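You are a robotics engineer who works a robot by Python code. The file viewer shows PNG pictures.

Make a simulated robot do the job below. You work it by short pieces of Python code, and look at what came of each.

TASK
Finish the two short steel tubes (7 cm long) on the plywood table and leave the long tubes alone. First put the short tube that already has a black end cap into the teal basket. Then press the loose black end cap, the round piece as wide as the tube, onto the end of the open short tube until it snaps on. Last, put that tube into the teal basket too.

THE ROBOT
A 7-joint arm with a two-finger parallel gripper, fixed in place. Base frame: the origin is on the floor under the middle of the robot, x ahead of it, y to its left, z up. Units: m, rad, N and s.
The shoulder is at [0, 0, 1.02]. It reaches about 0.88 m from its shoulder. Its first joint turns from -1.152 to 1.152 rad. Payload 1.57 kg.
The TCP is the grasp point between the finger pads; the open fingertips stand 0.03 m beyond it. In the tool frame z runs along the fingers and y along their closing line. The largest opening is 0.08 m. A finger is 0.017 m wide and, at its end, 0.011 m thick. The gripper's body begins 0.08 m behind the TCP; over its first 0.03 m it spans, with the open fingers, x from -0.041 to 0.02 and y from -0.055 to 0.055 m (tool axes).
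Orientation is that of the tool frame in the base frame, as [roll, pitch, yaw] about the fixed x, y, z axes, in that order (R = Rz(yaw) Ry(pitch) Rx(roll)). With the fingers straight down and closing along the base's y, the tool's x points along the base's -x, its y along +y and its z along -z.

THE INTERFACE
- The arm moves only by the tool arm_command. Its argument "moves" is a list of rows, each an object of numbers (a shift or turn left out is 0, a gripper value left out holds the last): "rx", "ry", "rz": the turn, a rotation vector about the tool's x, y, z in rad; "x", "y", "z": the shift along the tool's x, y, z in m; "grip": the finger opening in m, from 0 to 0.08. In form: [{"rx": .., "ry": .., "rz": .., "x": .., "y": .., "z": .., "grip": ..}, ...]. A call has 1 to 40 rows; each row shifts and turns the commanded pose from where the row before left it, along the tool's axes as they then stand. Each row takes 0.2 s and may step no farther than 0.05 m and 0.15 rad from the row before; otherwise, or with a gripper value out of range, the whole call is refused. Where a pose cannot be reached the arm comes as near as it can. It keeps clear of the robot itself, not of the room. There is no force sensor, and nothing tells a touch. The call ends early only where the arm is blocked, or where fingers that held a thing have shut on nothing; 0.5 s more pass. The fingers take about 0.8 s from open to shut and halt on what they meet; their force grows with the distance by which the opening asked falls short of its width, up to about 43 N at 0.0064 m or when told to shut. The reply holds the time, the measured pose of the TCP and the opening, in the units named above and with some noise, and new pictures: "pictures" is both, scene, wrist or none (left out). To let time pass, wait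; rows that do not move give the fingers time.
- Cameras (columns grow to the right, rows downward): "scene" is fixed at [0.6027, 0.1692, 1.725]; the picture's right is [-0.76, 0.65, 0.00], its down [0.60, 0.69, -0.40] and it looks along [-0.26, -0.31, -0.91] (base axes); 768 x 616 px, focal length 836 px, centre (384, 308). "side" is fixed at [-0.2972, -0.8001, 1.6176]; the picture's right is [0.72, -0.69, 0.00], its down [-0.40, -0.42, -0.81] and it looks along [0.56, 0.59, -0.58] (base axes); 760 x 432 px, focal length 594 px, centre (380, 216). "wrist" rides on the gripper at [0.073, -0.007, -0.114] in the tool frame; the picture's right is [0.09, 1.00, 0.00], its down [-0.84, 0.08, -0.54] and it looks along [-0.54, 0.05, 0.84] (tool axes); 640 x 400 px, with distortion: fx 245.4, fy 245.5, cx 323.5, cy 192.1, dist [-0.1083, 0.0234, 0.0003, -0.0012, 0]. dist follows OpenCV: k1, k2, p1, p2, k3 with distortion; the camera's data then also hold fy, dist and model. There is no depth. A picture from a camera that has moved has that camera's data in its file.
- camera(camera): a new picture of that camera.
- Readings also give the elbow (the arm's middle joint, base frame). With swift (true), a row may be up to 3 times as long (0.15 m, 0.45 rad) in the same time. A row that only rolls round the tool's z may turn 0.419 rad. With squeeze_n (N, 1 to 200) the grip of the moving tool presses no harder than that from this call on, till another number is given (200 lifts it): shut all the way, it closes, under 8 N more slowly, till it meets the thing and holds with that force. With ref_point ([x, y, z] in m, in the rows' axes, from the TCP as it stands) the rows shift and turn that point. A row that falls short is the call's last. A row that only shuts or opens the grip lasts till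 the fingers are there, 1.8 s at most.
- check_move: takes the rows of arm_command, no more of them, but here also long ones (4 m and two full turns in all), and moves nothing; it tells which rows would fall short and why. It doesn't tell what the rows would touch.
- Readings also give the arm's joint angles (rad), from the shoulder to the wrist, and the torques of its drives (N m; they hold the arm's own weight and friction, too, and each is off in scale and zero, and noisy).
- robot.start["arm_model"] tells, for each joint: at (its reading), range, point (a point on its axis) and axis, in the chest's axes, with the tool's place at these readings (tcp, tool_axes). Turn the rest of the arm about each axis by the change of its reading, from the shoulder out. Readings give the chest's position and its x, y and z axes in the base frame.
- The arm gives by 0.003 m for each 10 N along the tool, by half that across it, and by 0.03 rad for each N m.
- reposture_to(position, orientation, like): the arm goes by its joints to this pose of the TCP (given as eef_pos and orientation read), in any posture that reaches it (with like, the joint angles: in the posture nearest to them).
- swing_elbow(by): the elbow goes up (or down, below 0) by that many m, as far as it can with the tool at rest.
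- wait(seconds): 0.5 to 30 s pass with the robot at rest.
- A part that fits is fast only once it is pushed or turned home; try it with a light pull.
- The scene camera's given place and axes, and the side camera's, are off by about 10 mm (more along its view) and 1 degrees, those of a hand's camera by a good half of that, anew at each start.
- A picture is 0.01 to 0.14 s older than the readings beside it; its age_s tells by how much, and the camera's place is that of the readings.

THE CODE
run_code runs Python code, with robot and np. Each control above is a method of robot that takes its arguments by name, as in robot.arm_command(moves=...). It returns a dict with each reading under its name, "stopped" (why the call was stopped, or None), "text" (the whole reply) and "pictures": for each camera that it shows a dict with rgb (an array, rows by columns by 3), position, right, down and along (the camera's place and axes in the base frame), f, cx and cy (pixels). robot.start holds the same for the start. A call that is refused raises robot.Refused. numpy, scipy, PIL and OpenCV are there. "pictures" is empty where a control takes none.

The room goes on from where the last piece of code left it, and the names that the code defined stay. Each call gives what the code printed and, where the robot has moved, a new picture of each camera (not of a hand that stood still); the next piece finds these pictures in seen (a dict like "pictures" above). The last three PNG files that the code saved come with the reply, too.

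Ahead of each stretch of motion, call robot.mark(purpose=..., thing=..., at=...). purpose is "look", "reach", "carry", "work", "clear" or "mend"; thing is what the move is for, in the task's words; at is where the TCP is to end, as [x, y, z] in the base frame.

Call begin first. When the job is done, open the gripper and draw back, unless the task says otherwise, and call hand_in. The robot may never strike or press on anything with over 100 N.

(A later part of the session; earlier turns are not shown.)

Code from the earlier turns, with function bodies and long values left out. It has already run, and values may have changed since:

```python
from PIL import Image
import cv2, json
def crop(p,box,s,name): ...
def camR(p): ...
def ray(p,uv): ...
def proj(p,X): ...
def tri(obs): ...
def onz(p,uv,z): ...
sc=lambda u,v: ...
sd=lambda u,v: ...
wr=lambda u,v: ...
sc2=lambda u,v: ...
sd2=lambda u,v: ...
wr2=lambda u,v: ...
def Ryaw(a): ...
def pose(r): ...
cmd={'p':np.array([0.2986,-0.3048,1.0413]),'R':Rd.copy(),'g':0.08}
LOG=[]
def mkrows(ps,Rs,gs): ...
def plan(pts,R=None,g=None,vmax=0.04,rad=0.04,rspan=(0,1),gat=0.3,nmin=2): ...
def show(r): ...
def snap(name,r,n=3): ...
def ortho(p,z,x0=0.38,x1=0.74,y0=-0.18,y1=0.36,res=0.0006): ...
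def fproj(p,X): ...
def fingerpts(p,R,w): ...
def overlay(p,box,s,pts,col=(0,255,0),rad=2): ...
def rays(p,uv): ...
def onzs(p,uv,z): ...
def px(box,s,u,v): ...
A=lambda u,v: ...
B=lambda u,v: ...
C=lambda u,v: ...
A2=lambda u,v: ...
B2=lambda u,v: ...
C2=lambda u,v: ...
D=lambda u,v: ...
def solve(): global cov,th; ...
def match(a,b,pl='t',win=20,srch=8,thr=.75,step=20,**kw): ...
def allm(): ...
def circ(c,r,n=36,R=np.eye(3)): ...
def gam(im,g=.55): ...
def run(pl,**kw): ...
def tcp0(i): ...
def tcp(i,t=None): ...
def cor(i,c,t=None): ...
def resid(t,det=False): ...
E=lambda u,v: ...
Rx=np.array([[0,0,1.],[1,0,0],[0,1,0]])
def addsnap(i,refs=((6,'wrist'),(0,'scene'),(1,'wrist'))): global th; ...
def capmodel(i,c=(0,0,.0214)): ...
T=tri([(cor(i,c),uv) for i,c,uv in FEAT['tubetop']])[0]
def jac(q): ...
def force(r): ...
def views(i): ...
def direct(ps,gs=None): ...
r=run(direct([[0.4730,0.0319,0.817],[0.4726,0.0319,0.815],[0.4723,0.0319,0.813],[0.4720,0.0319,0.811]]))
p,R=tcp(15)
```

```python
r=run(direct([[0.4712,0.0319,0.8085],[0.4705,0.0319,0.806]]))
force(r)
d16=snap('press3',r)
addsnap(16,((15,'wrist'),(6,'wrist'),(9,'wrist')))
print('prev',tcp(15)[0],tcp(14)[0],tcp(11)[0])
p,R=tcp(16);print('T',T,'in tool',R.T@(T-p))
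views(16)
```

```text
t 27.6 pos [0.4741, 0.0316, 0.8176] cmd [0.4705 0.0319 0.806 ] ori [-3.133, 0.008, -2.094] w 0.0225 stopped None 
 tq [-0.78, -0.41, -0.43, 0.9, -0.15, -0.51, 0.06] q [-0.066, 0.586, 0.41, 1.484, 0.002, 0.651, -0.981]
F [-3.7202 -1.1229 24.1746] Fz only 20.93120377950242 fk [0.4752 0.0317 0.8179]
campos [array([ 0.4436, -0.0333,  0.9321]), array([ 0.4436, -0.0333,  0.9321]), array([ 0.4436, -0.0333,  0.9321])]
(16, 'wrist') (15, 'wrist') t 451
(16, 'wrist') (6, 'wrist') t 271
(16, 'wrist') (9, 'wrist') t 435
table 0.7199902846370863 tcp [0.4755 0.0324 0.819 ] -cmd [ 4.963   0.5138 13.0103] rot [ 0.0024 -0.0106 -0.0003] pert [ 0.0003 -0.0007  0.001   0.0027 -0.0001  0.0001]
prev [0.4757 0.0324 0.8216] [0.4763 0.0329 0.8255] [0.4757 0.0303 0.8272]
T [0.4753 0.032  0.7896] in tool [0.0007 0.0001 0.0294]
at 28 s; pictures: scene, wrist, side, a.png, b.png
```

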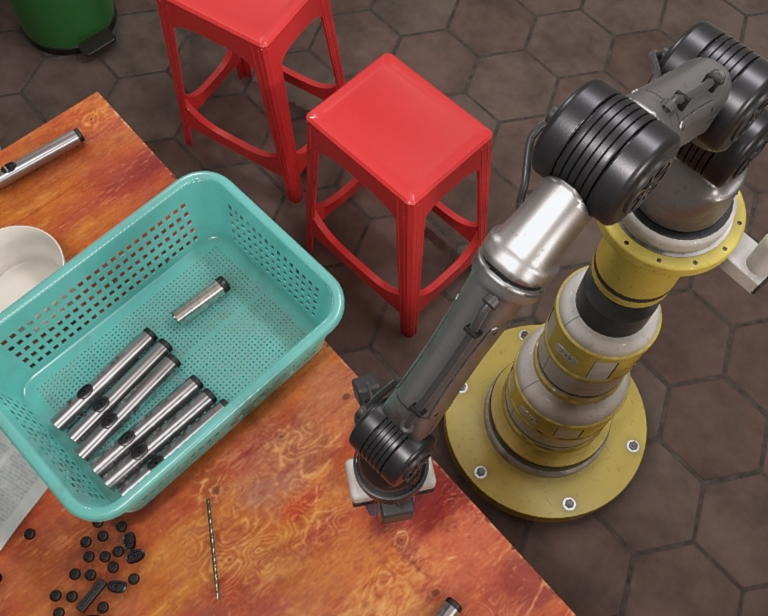

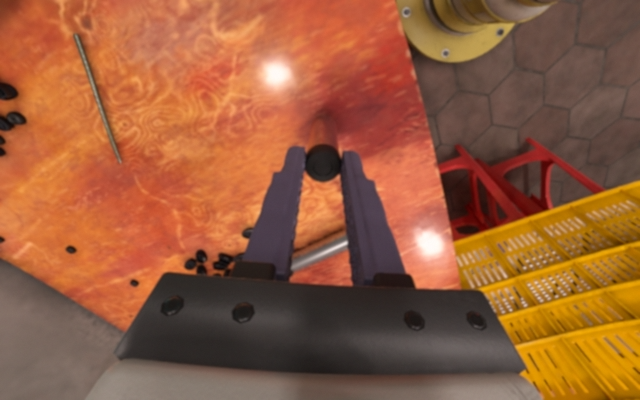

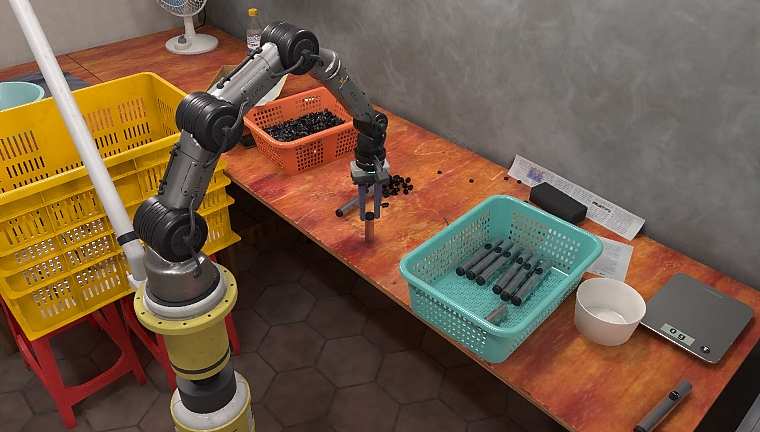

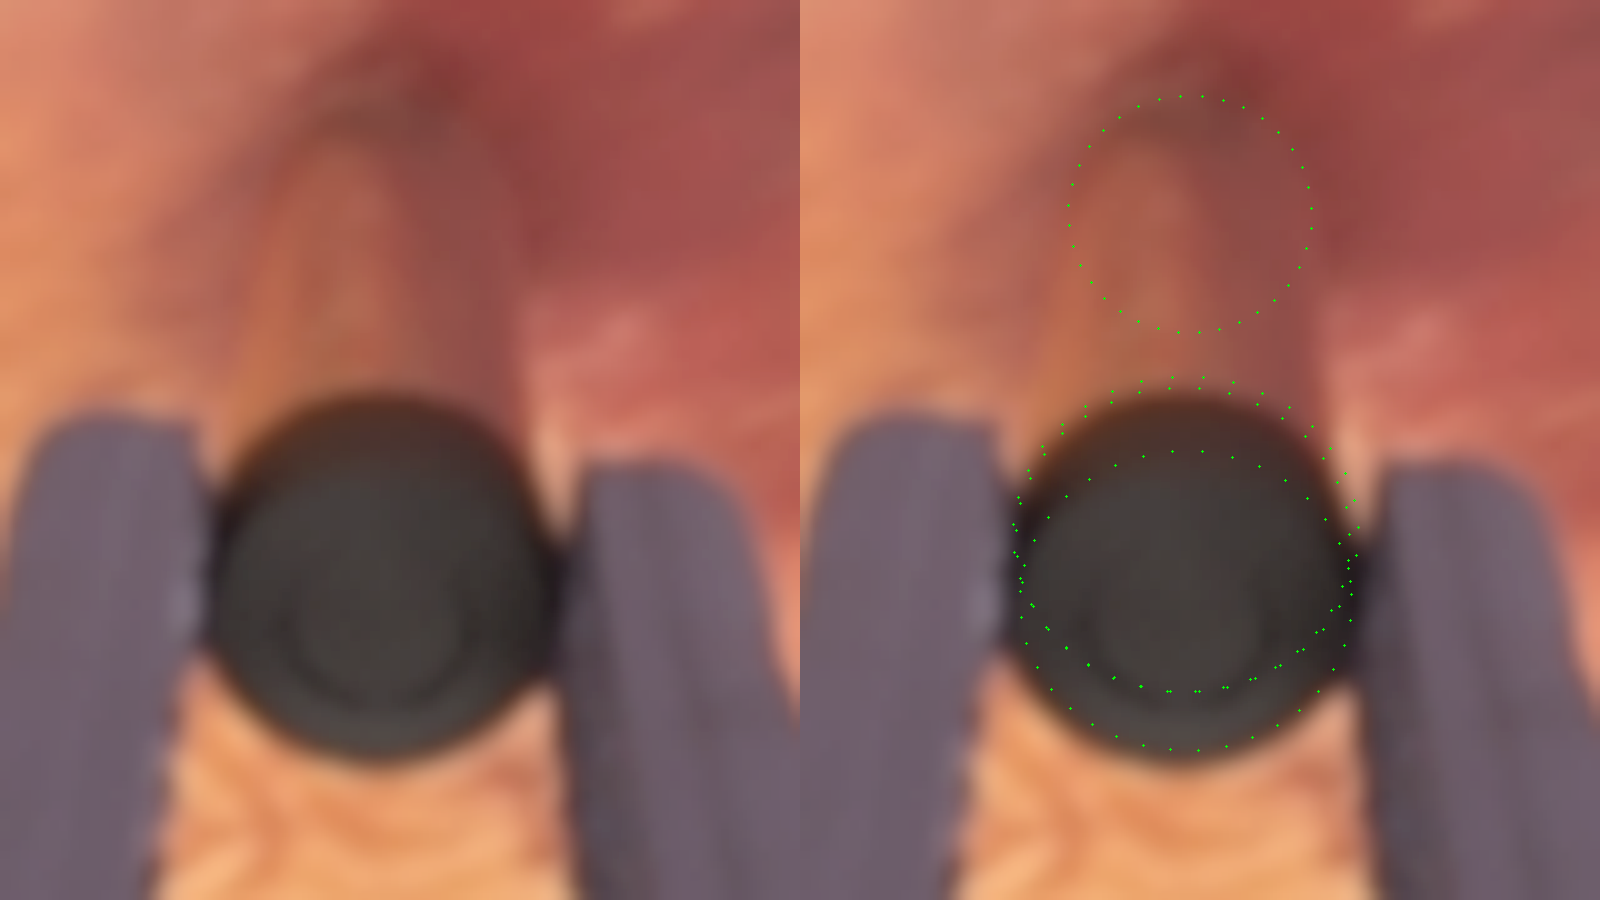

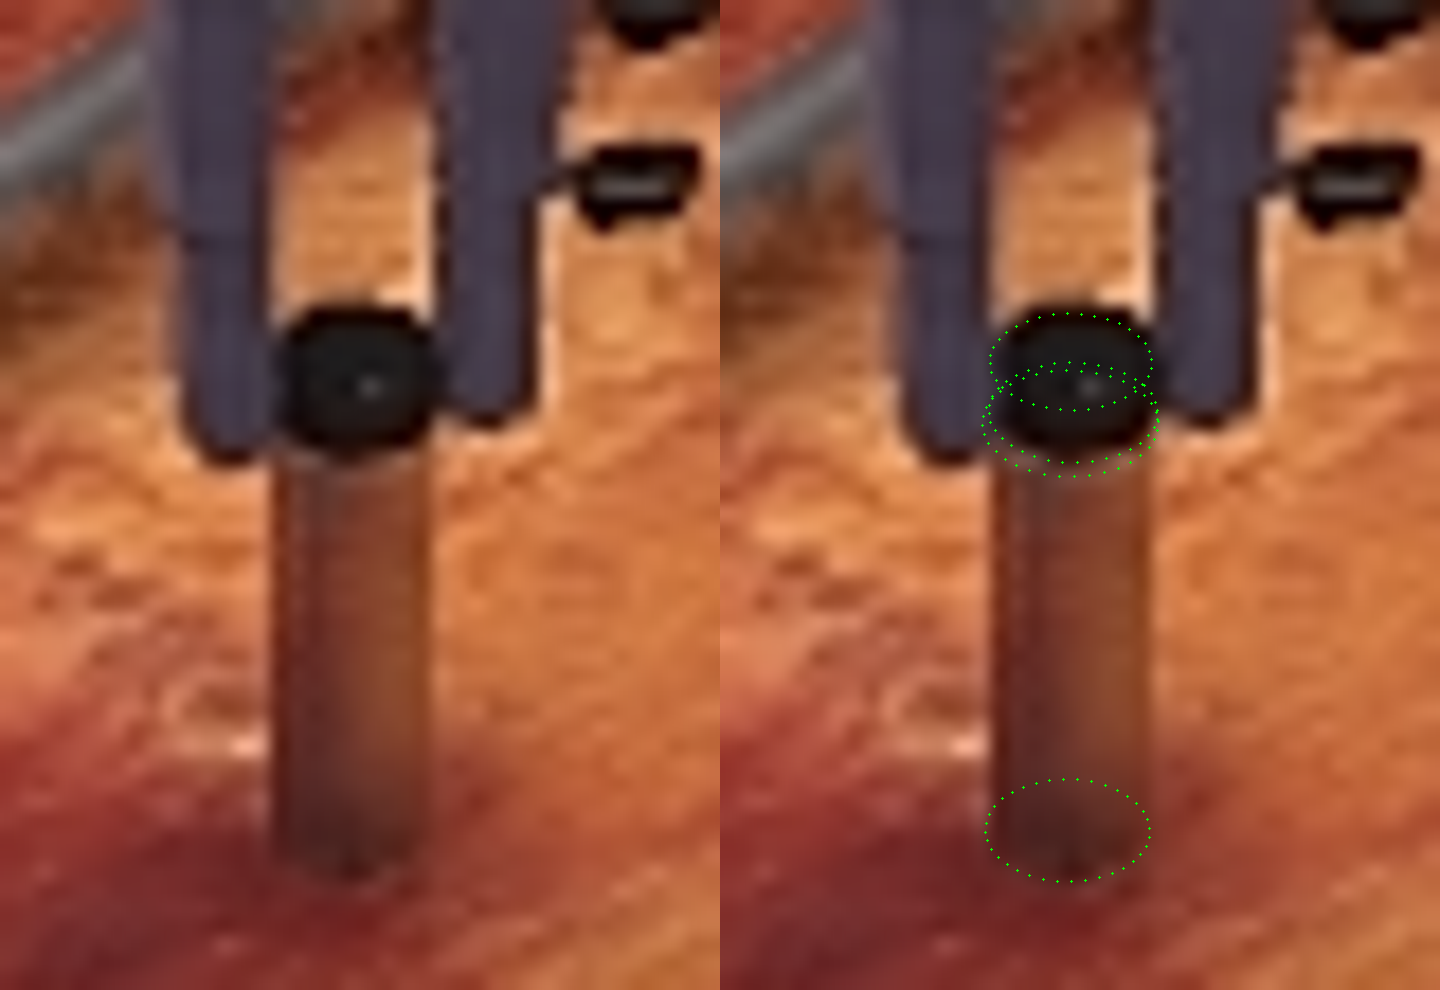

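```python
from scipy.ndimage import map_coordinates
def prof(p,a,b,n=200):
    X=np.linspace(a,b,n);uv=fproj(p,X)
    return X,np.stack([map_coordinates(p['rgb'][...,k].astype(float),[uv[:,1],uv[:,0]],order=3) for k in range(3)],1)
# cap's slip in the wrist picture
for i in (9,10,11,12,13,14,15,16):
    im=LOG[i]['wrist']['rgb'][...,0].astype(float);c=im[172:190,320:326].mean(1);h=(c[:4].mean()+c[-5:].mean())/2
    j=np.argmax(c>h);e1=172+j-1+(h-c[j-1])/(c[j]-c[j-1])
    im=LOG[i]['side']['rgb'][...,0].astype(float);c=im[200:226,369:371].mean(1)
    print(i,LOG[i]['name'],'wrist far edge',round(e1,2),'z',tcp(i)[0][2].round(4),'side',c[5:].round().astype(int))
s=cor(16,'scene');zc=.7355
X,c=prof(s,[.425,-.3365,zc],[.53,-.3365,zc],106)
lp=np.vstack([circ([x,-.3365,zc],rr,R=Rx) for x,rr in((.437,.0113),(.446,.0113),(.516,.011))])
a=overlay(s,(162,265,242,335),12,lp,(255,0,0),rad=1)
p,R=tcp(4)
lp=np.vstack([circ(p+R@np.array([x,0,.0213]),rr,R=R@Rx) for x,rr in((.039,.0105),(.030,.0113),(-.040,.011))])
b=overlay(cor(4,'wrist'),(290,90,370,230),6,lp,(255,0,0),rad=1)
Image.fromarray(np.hstack([a,b])).save('a.png')
Image.fromarray(gam(np.hstack([overlay(cor(4,'wrist'),(300,88,360,138),14,lp,(255,0,0),rad=1),overlay(cor(4,'wrist'),(300,88,360,138),14,None)]),.7)).save('b.png')
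```

```text
9 overtube wrist far edge 180.74 z 0.8444 side [ 30  28  46  40  32  34  34  28 136 246  39  17  18  19  16  90 112 118 120 126 126]
10 nearrim wrist far edge 180.72 z 0.8304 side [178 208 218  38  36  26  24  22  41  28  29  28  27  32  10  74 115 116 118 126 126]
11 inserted wrist far edge 180.7 z 0.8272 side [182 211 198 212 128  31  30  28  26  42  32  32  31  32  30  82 114 118 118 124 123]
12 recentred wrist far edge 180.69 z 0.8291 side [180 209 198 198  36  31  26  23  49  42  33  32  33  34  38  82 112 115 118 126 124]
13 mouth wrist far edge 180.7 z 0.8257 side [180 208 194 210 111  36  30  28  26  64  31  32  32  32  31 132 116 121 120 125 124]
14 press1 wrist far edge 180.6 z 0.8255 side [182 210 196 210 120  36  29  28  24  58  33  35  34  35  32 129 112 118 118 122 124]
15 press2 wrist far edge 180.6 z 0.8216 side [182 210 198 208 202 210  38  49  27  26  26  56  34  34  33 113 111 116 117 123 124]
16 press3 wrist far edge 181.4 z 0.819 side [180 208 199 206 202 194 140  31  32  30  28  46  36  34  33  70 120 114 116 124 124]
at 28 s; pictures: a.png, b.png
```

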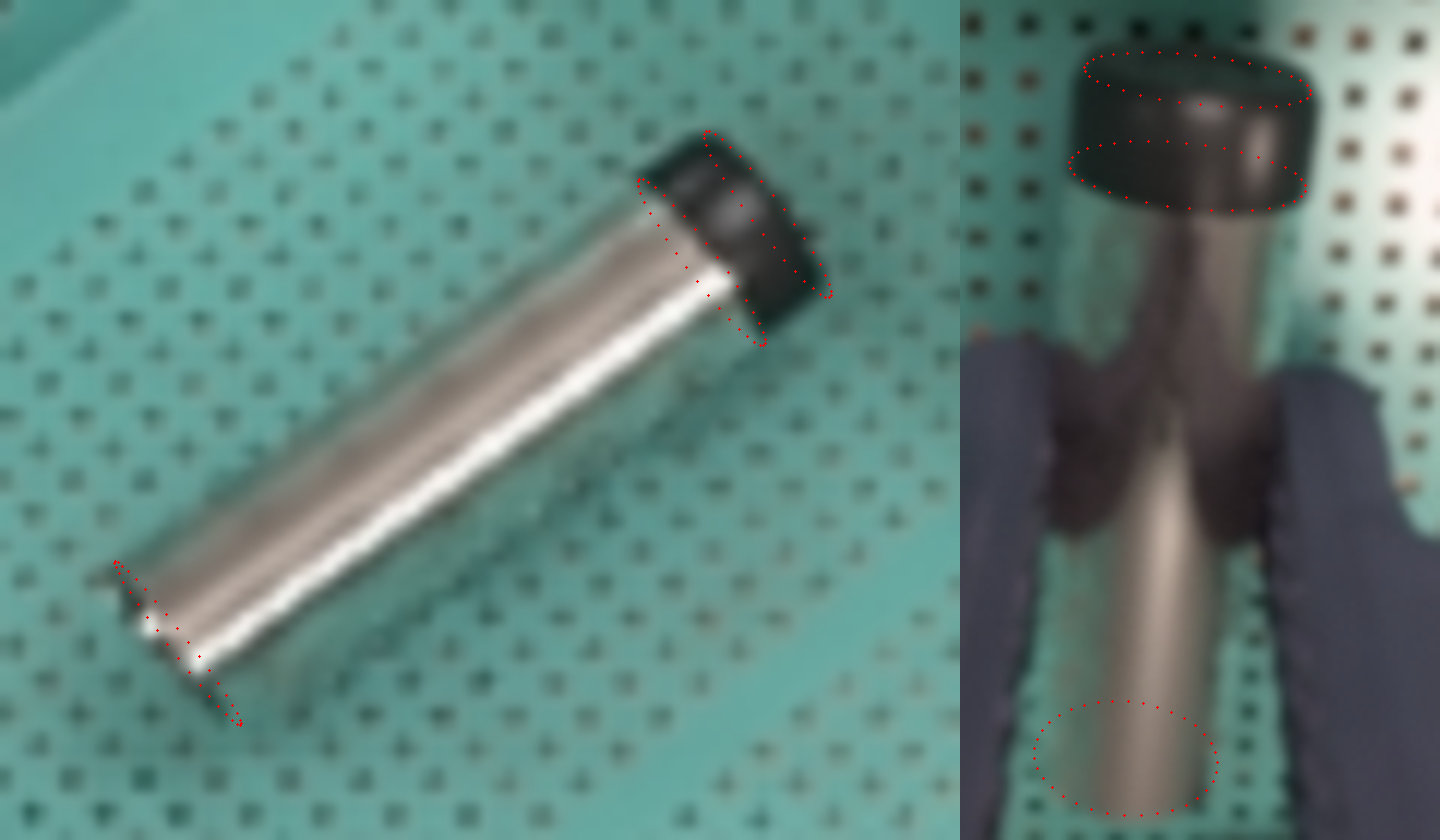

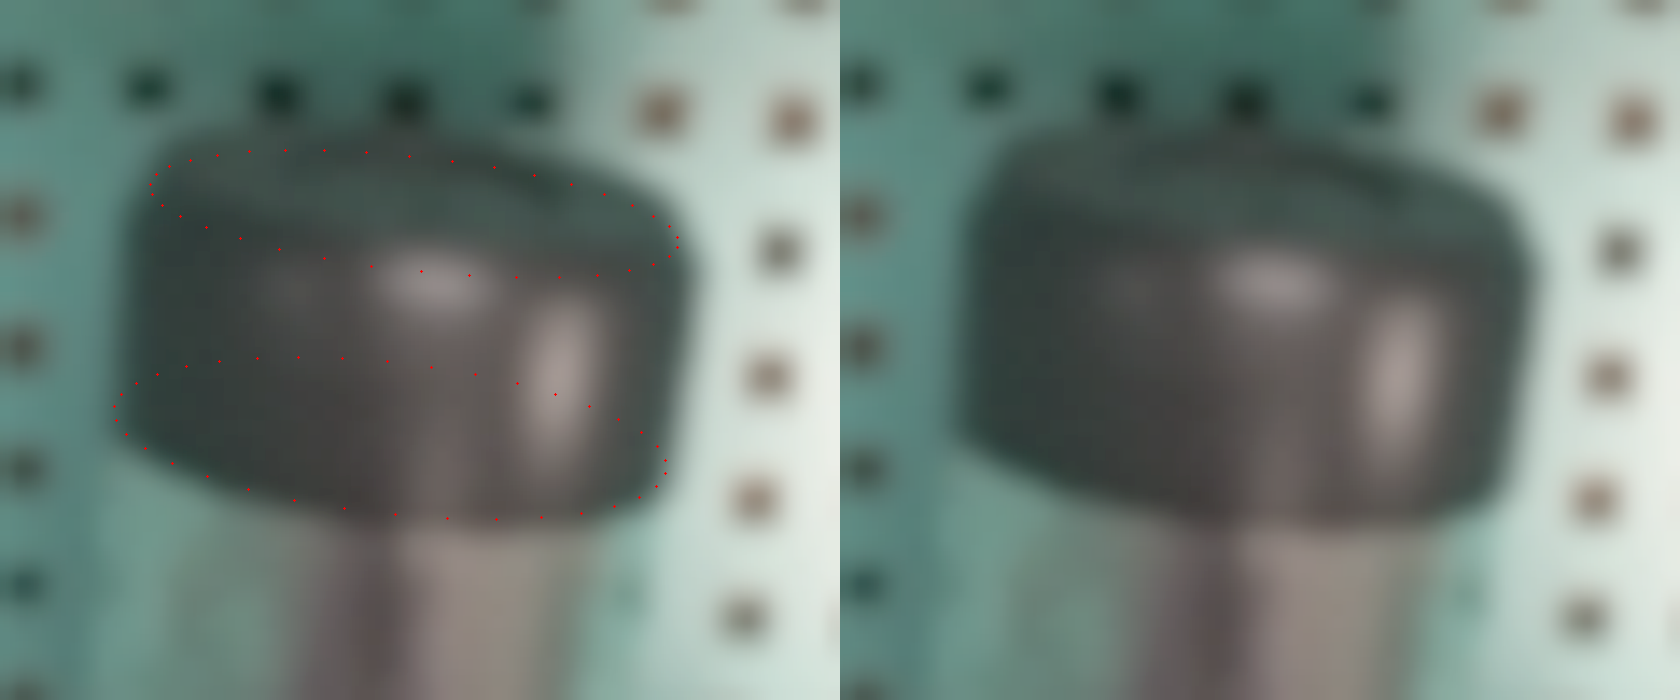

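```python
robot.mark(purpose='work',thing='light pull on the black end cap of the short tube',at=[0.475,0.032,0.85])
r=run(direct([[0.4721,0.0320,0.812],[0.4738,0.0322,0.819],[0.4742,0.0322,0.826],[0.4742,0.0322,0.838],[0.4742,0.0322,0.85]]))
force(r)
d17=snap('pull',r)
addsnap(17,((15,'wrist'),(6,'wrist'),(9,'wrist')))
i=17
im=LOG[i]['wrist']['rgb'][...,0].astype(float);c=im[172:190,320:326].mean(1);h=(c[:4].mean()+c[-5:].mean())/2
j=np.argmax(c>h);print('far edge',172+j-1+(h-c[j-1])/(c[j]-c[j-1]))
p,R=tcp(17)
m=np.vstack([circ(p+R@np.array([0,0,z]),rr,R=R) for z,rr in((.0205,.0105),(.030,.0113),(.100,.011))])
Image.fromarray(gam(np.hstack([overlay(cor(i,'wrist'),(285,105,365,195),10,None),overlay(cor(i,'wrist'),(285,105,365,195),10,m,rad=1)]),.7)).save('a.png')
Image.fromarray(np.hstack([overlay(cor(i,'side'),(350,190,390,250),17,None),overlay(cor(i,'side'),(350,190,390,250),17,m,rad=1)])).save('b.png')
```

```text
t 29.0 pos [0.4733, 0.031, 0.8504] cmd [0.4742 0.0322 0.85  ] ori [3.141, -0.001, -2.094] w 0.0225 stopped None 
 tq [-0.38, -10.62, -8.16, -2.65, -0.09, 0.16, 0.04] q [-0.066, 0.538, 0.382, 1.491, 0.0, 0.73, -0.981]
F [-1.3751 -0.2357  1.2357] Fz only 0.14089492632210054 fk [0.4733 0.0313 0.8497]
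campos [array([ 0.4431, -0.0349,  0.9629]), array([ 0.4431, -0.0349,  0.9629]), array([ 0.4431, -0.0349,  0.9629])]
code5:5: RuntimeWarning: overflow encountered in cast
  uv=fproj(p,np.stack([X.ravel(),Y.ravel(),np.full(X.size,z)],1)).reshape(X.shape+(2,)).astype(np.float32)
(17, 'wrist') (15, 'wrist') t 444
(17, 'wrist') (6, 'wrist') t 306
(17, 'wrist') (9, 'wrist') t 506
table 0.7199411567883169 tcp [0.4733 0.0314 0.8488] -cmd [-0.914  -0.7894 -1.2491] rot [-0.0005 -0.0001 -0.0008] pert [-0.0003 -0.      0.0003  0.0002  0.0011 -0.0001]
far edge 181.94510869565218
at 29 s; pictures: scene, wrist, side, a.png, b.png
```

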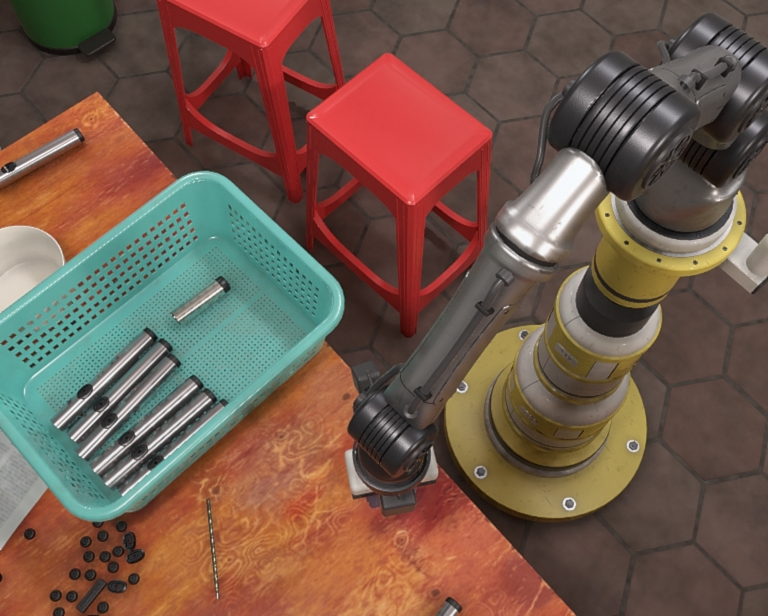

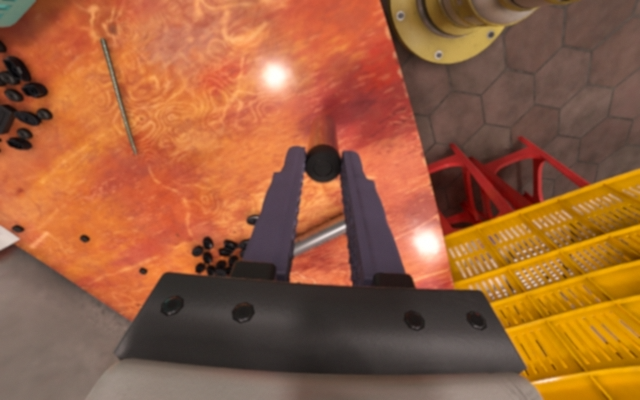

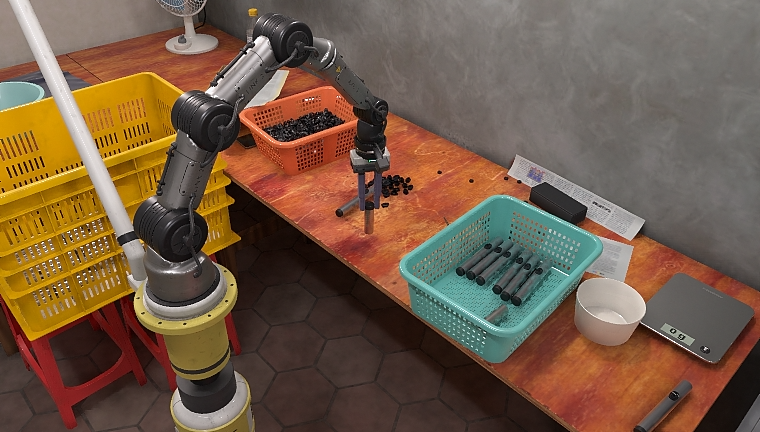

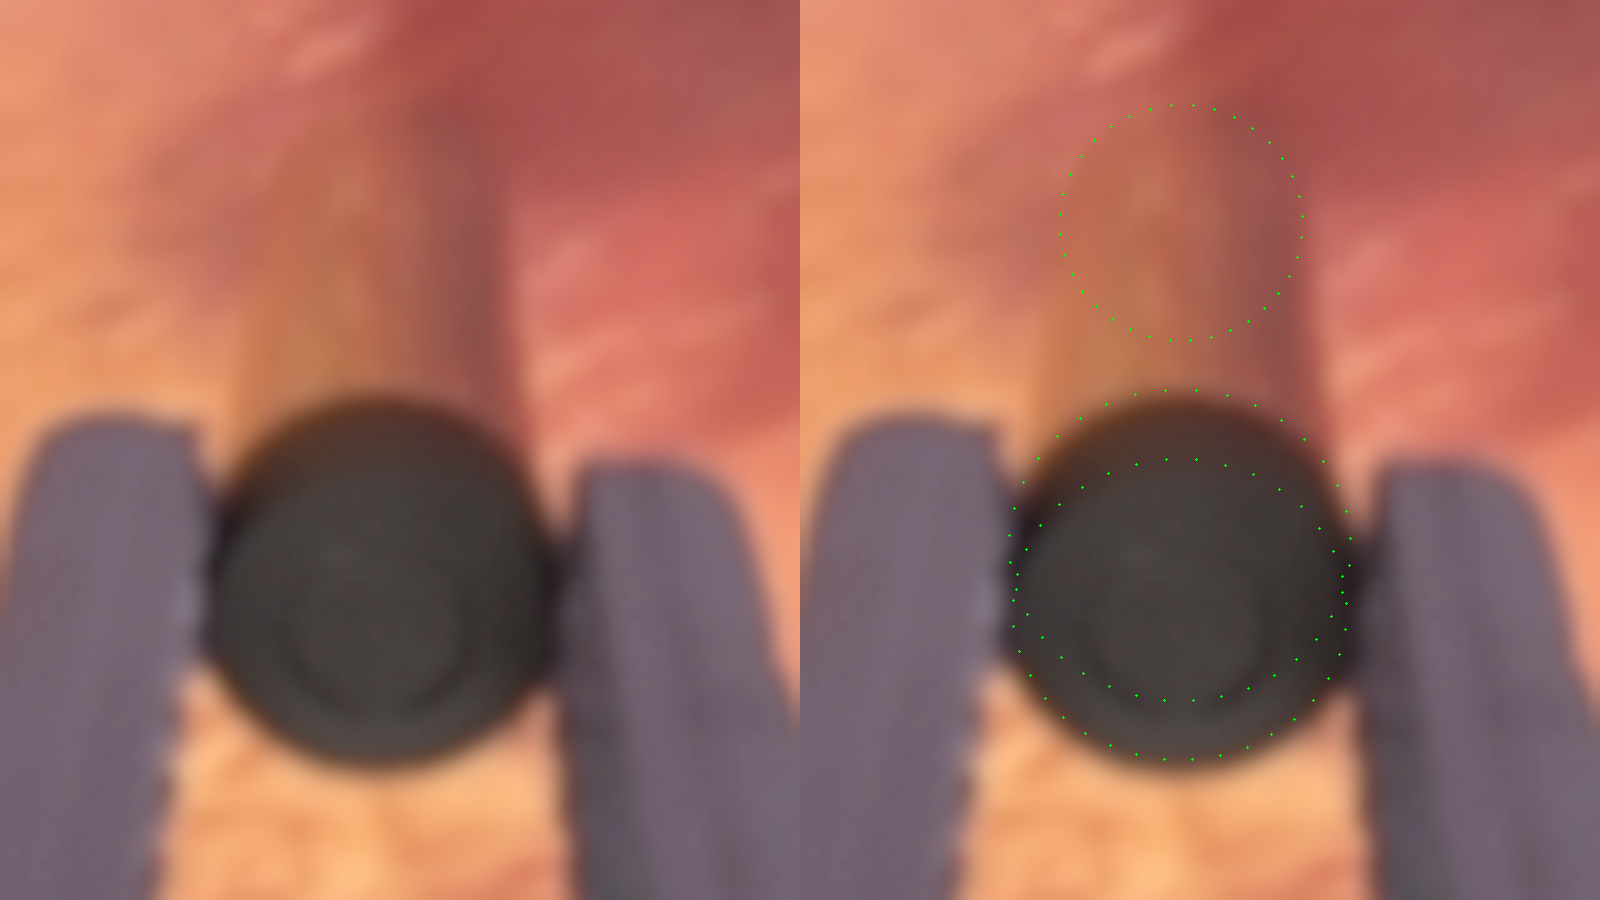

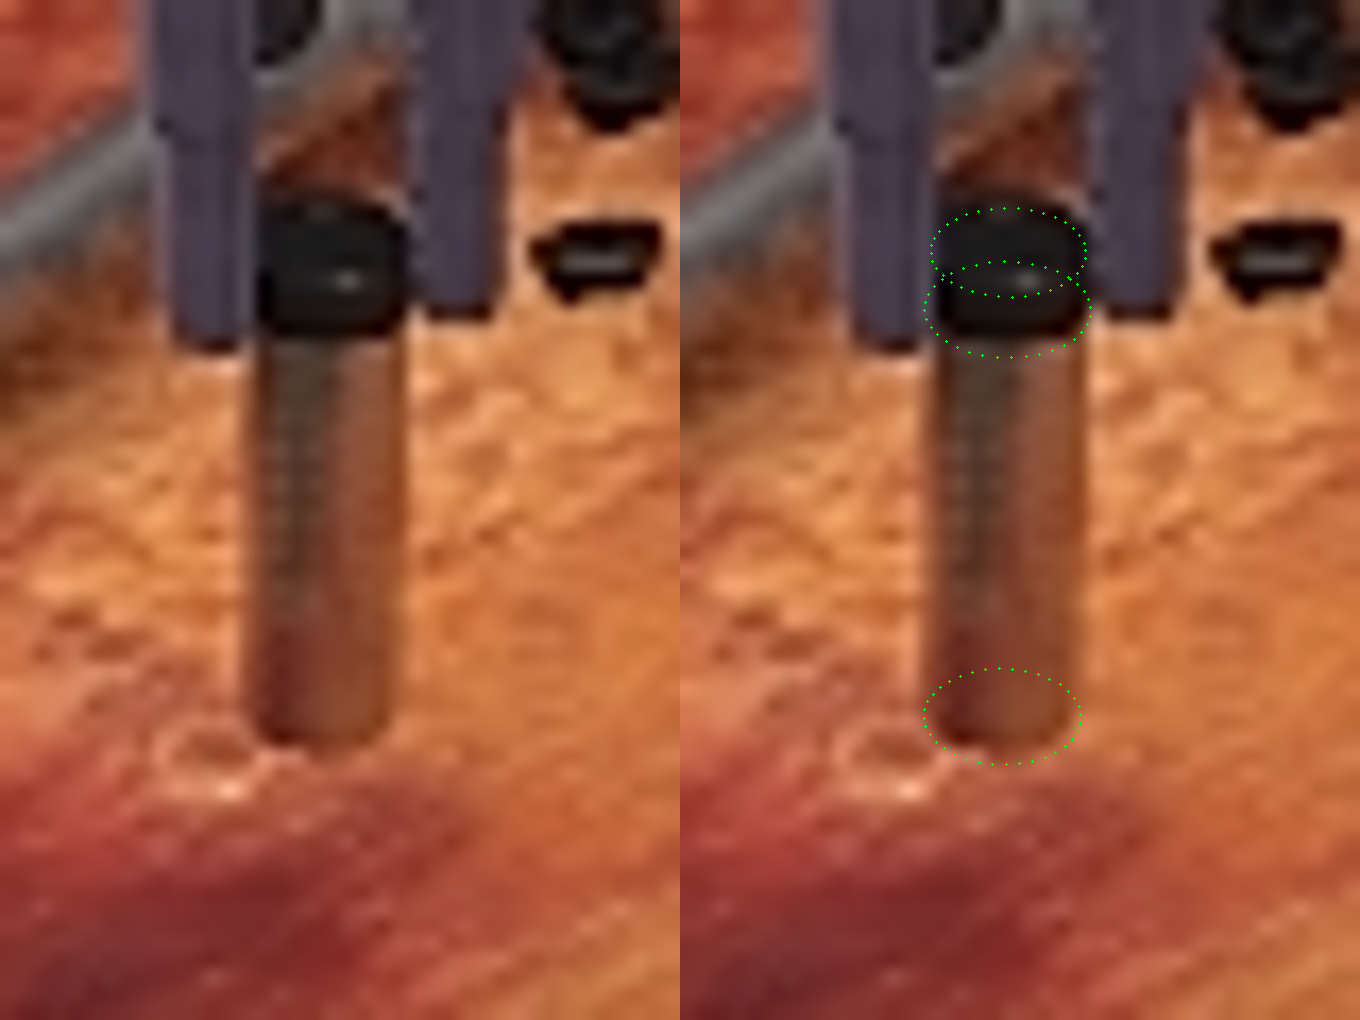

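```python
best=[]
for z in np.arange(.719,.731,.0005):
    kw=dict(x0=.40,x1=.50,y0=-.305,y1=-.21,res=.0005)
    g=[]
    for v in((4,'wrist'),(0,'scene')):
        f=np.log(ortho(cor(*v),z,**kw)[0][...,1].astype(np.float32)+5);f=cv2.GaussianBlur(f,(0,0),1.5)-cv2.GaussianBlur(f,(0,0),7);g.append(f.ravel())
    best.append((round(z,4),round(np.corrcoef(*g)[0,1],2)))
print([(float(a),float(b)) for a,b in best])
pl=plan([[0.4742,0.0322,0.968],[0.470,-0.268,0.968],[0.470,-0.268,0.832]],rad=0.06,vmax=0.035)
pl[0].append(np.array([0.470,-0.268,0.827]));pl[1].append(cmd['R']);pl[2].append(None)
print(len(pl[0]),robot.check_move(moves=mkrows(*pl))['text'])
robot.mark(purpose='carry',thing='newly capped short tube',at=[0.470,-0.268,0.823])
r=run(pl)
d18=snap('basket2',r)
print(jac(r['joint angles'])[1],tcp(18)[0])
Image.fromarray(overlay(d18['wrist'],(200,60,450,260),5,None)).save('a.png')
Image.fromarray(np.hstack([overlay(d18['side'],(430,230,510,330),9,None),overlay(d18['scene'],(160,260,280,360),9,None)])).save('b.png')
```

```text
[(0.719, 0.14), (0.7195, 0.06), (0.72, -0.02), (0.7205, -0.07), (0.721, -0.03), (0.7215, 0.08), (0.722, 0.26), (0.7225, 0.44), (0.723, 0.56), (0.7235, 0.56), (0.724, 0.45), (0.7245, 0.24), (0.725, 0.01), (0.7255, -0.2), (0.726, -0.35), (0.7265, -0.42), (0.727, -0.4), (0.7275, -0.32), (0.728, -0.19), (0.7285, -0.07), (0.729, 0.02), (0.7295, 0.05), (0.73, 0.04), (0.7305, -0.0), (0.731, -0.05)]
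18 every row is in reach
t 32.9 pos [0.4721, -0.2679, 0.8264] cmd [ 0.47  -0.268  0.827] ori [-3.14, -0.001, -2.094] w 0.0225 stopped None 
 tq [-0.08, -13.11, -8.39, -2.8, -0.1, -0.01, -0.02] q [0.517, 0.759, 0.318, 1.21, 0.0, 0.855, -1.564]
campos [array([ 0.4404, -0.3328,  0.942 ]), array([ 0.4404, -0.3328,  0.942 ]), array([ 0.4404, -0.3328,  0.942 ])]
[ 0.4705 -0.2675  0.8264] [ 0.4709 -0.2662  0.8277]
at 33 s; pictures: scene, wrist, side, a.png, b.png
```

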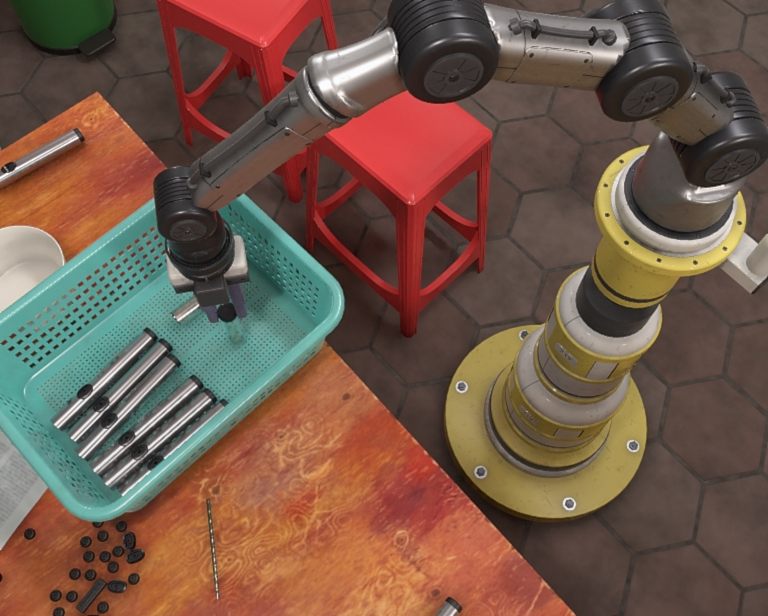

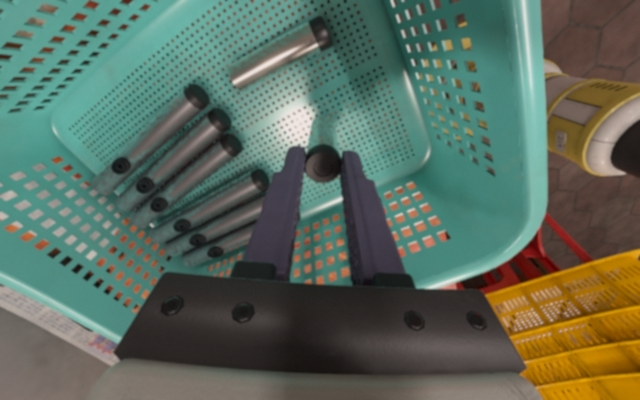

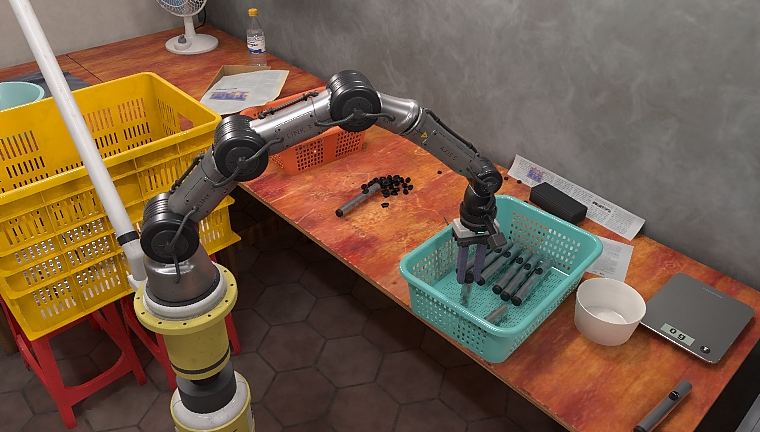

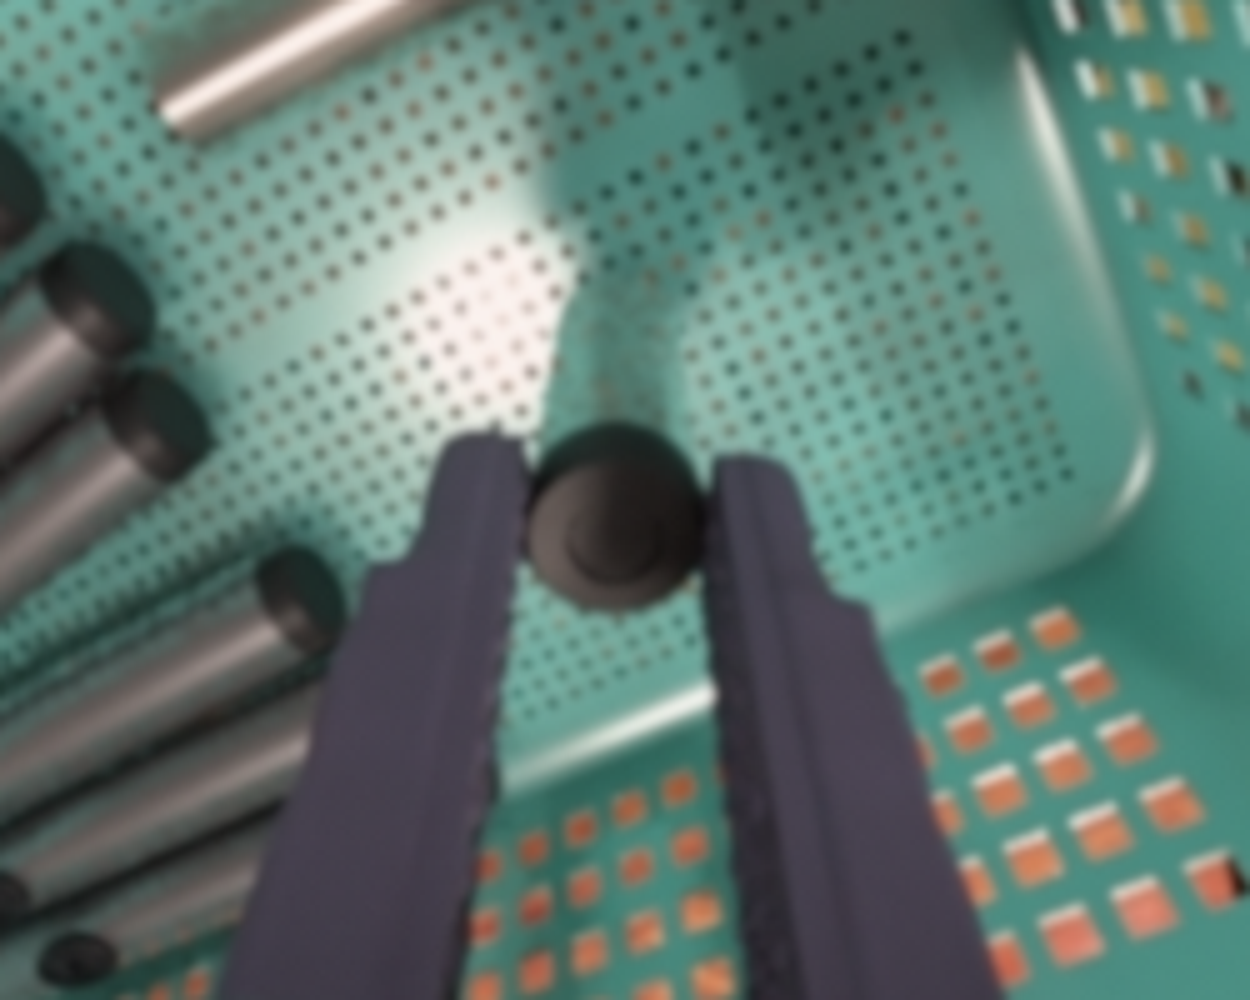

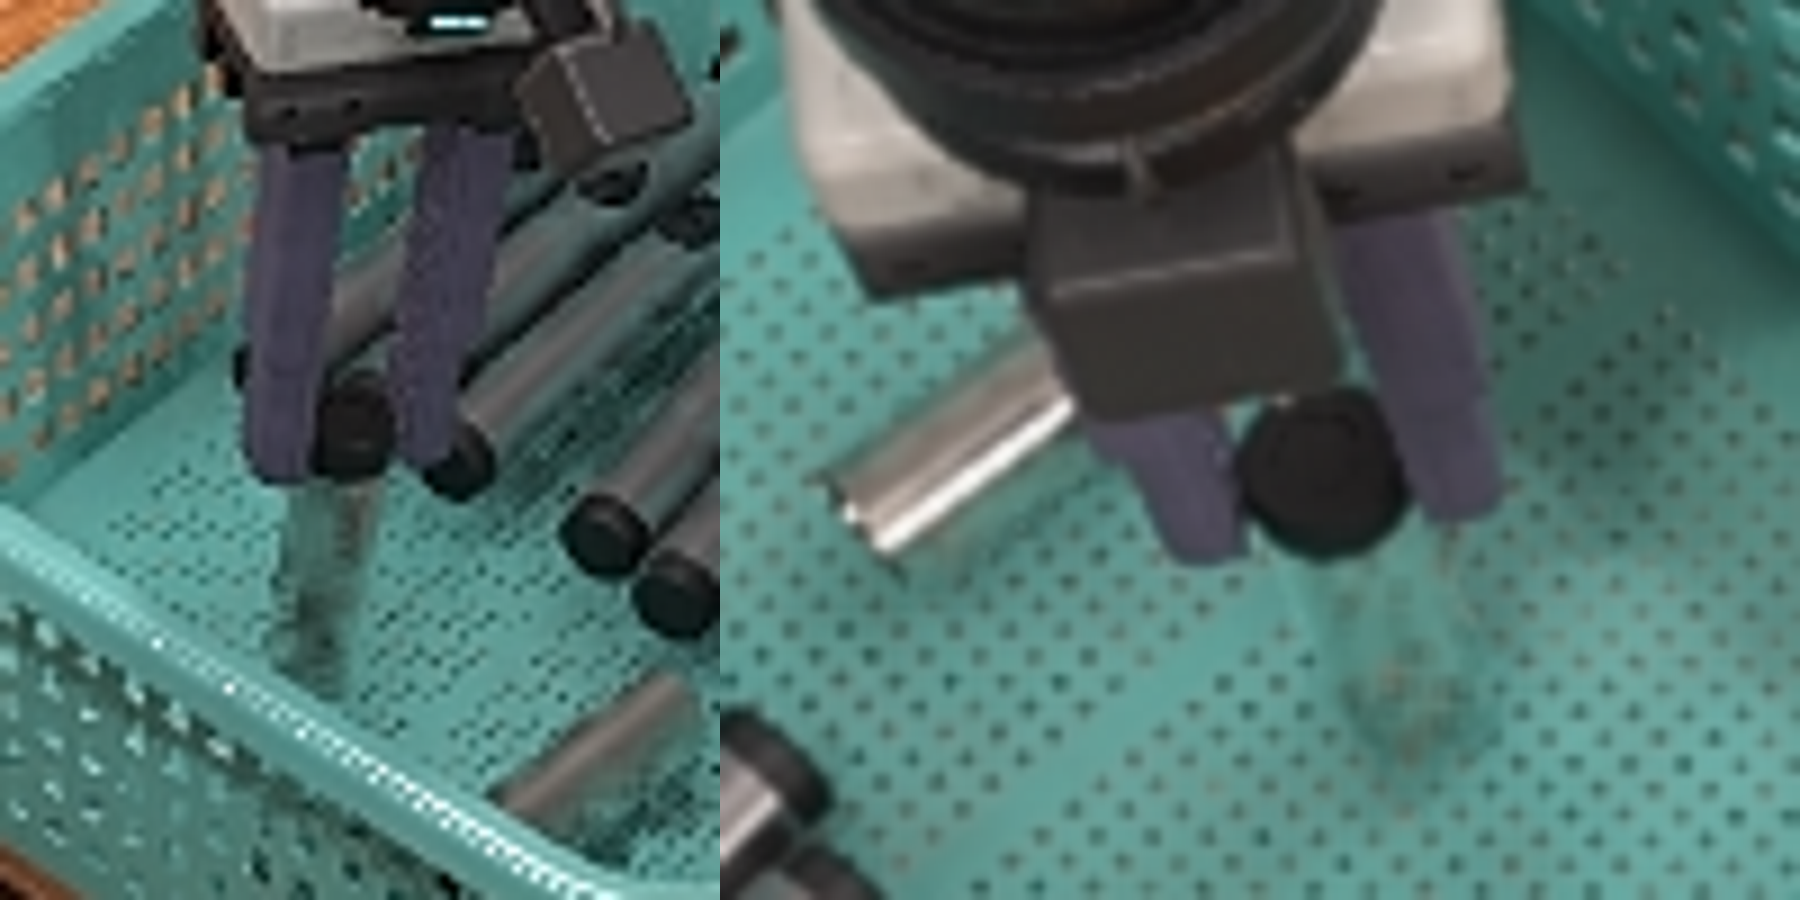

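```python
tq0=np.array(d18['r']['joint torques'])
r=run(direct([[0.470,-0.268,0.824],[0.470,-0.268,0.8222],[0.470,-0.268,0.821]]))
force(r)
d19=snap('down2',r,n=1);print(tcp(19)[0])
```

```text
t 33.7 pos [0.4688, -0.2686, 0.8225] cmd [ 0.47  -0.268  0.821] ori [-3.14, -0.001, -2.094] w 0.0225 stopped None 
 tq [0.31, -11.95, -7.93, -2.8, -0.02, 0.0, -0.04] q [0.518, 0.761, 0.323, 1.213, 0.0, 0.843, -1.566]
F [-0.5557  1.0051  2.2776] Fz only 1.574412798493978 fk [ 0.4698 -0.2677  0.8225]
campos [array([ 0.4399, -0.3339,  0.9372])]
[ 0.4707 -0.2678  0.8227]
at 34 s; pictures: scene, wrist, side
```

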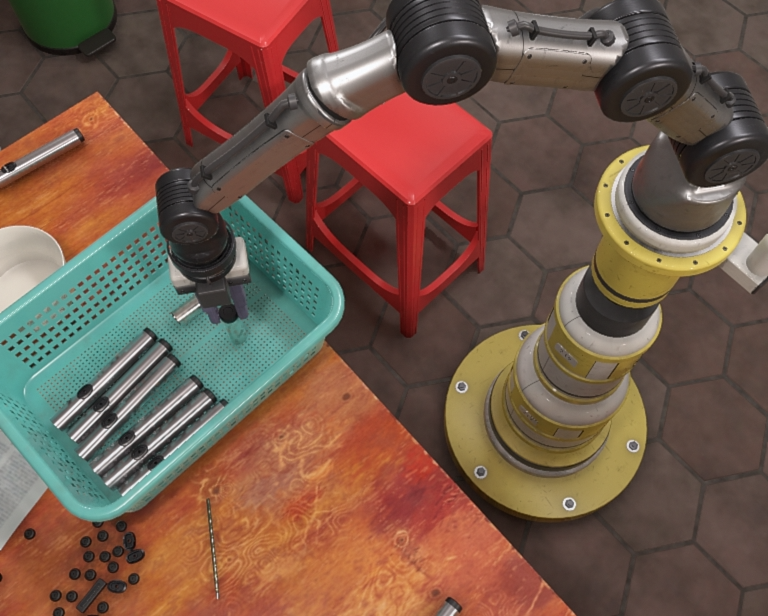

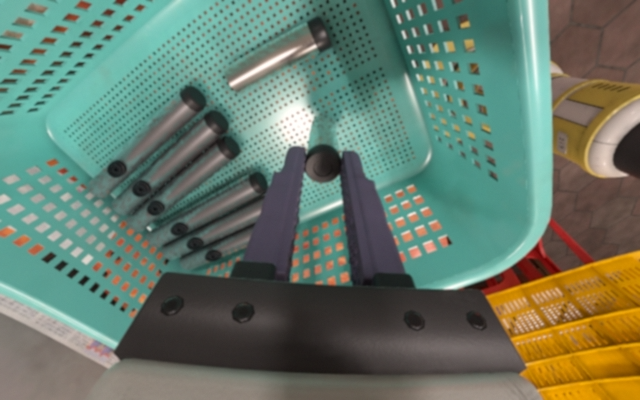

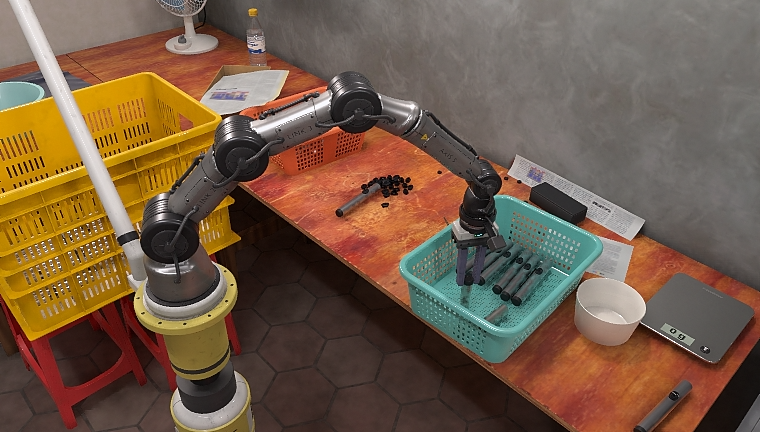

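```python
robot.mark(purpose='clear',thing='newly capped short tube',at=[0.44,-0.29,0.97])
r=robot.arm_command(moves=[{'grip':0.05}]);show(r)
d20=snap('released2',r,n=4)
Image.fromarray(gam(np.hstack([overlay(d19['wrist'],(285,105,365,195),10,None),overlay(d20['wrist'],(285,105,365,195),10,None)]),.7)).save('a.png')
Image.fromarray(np.hstack([overlay(d20['side'],(440,260,490,320),15,None),overlay(d20['scene'],(200,295,260,355),15,None)])).save('b.png')
```

```text
t 34.3 pos [0.4699, -0.2683, 0.8201] cmd [ 0.47  -0.268  0.821] ori [-3.14, -0.001, -2.094] w 0.0503 stopped None 
 tq [-0.47, -13.02, -8.42, -2.95, -0.14, 0.05, 0.03] q [0.518, 0.763, 0.325, 1.211, 0.002, 0.84, -1.567]
campos [array([ 0.4402, -0.3346,  0.9346]), array([ 0.4402, -0.3346,  0.9346]), array([ 0.4402, -0.3346,  0.9346]), array([ 0.4402, -0.3346,  0.9346])]
at 34 s; pictures: scene, wrist, side, a.png, b.png
```

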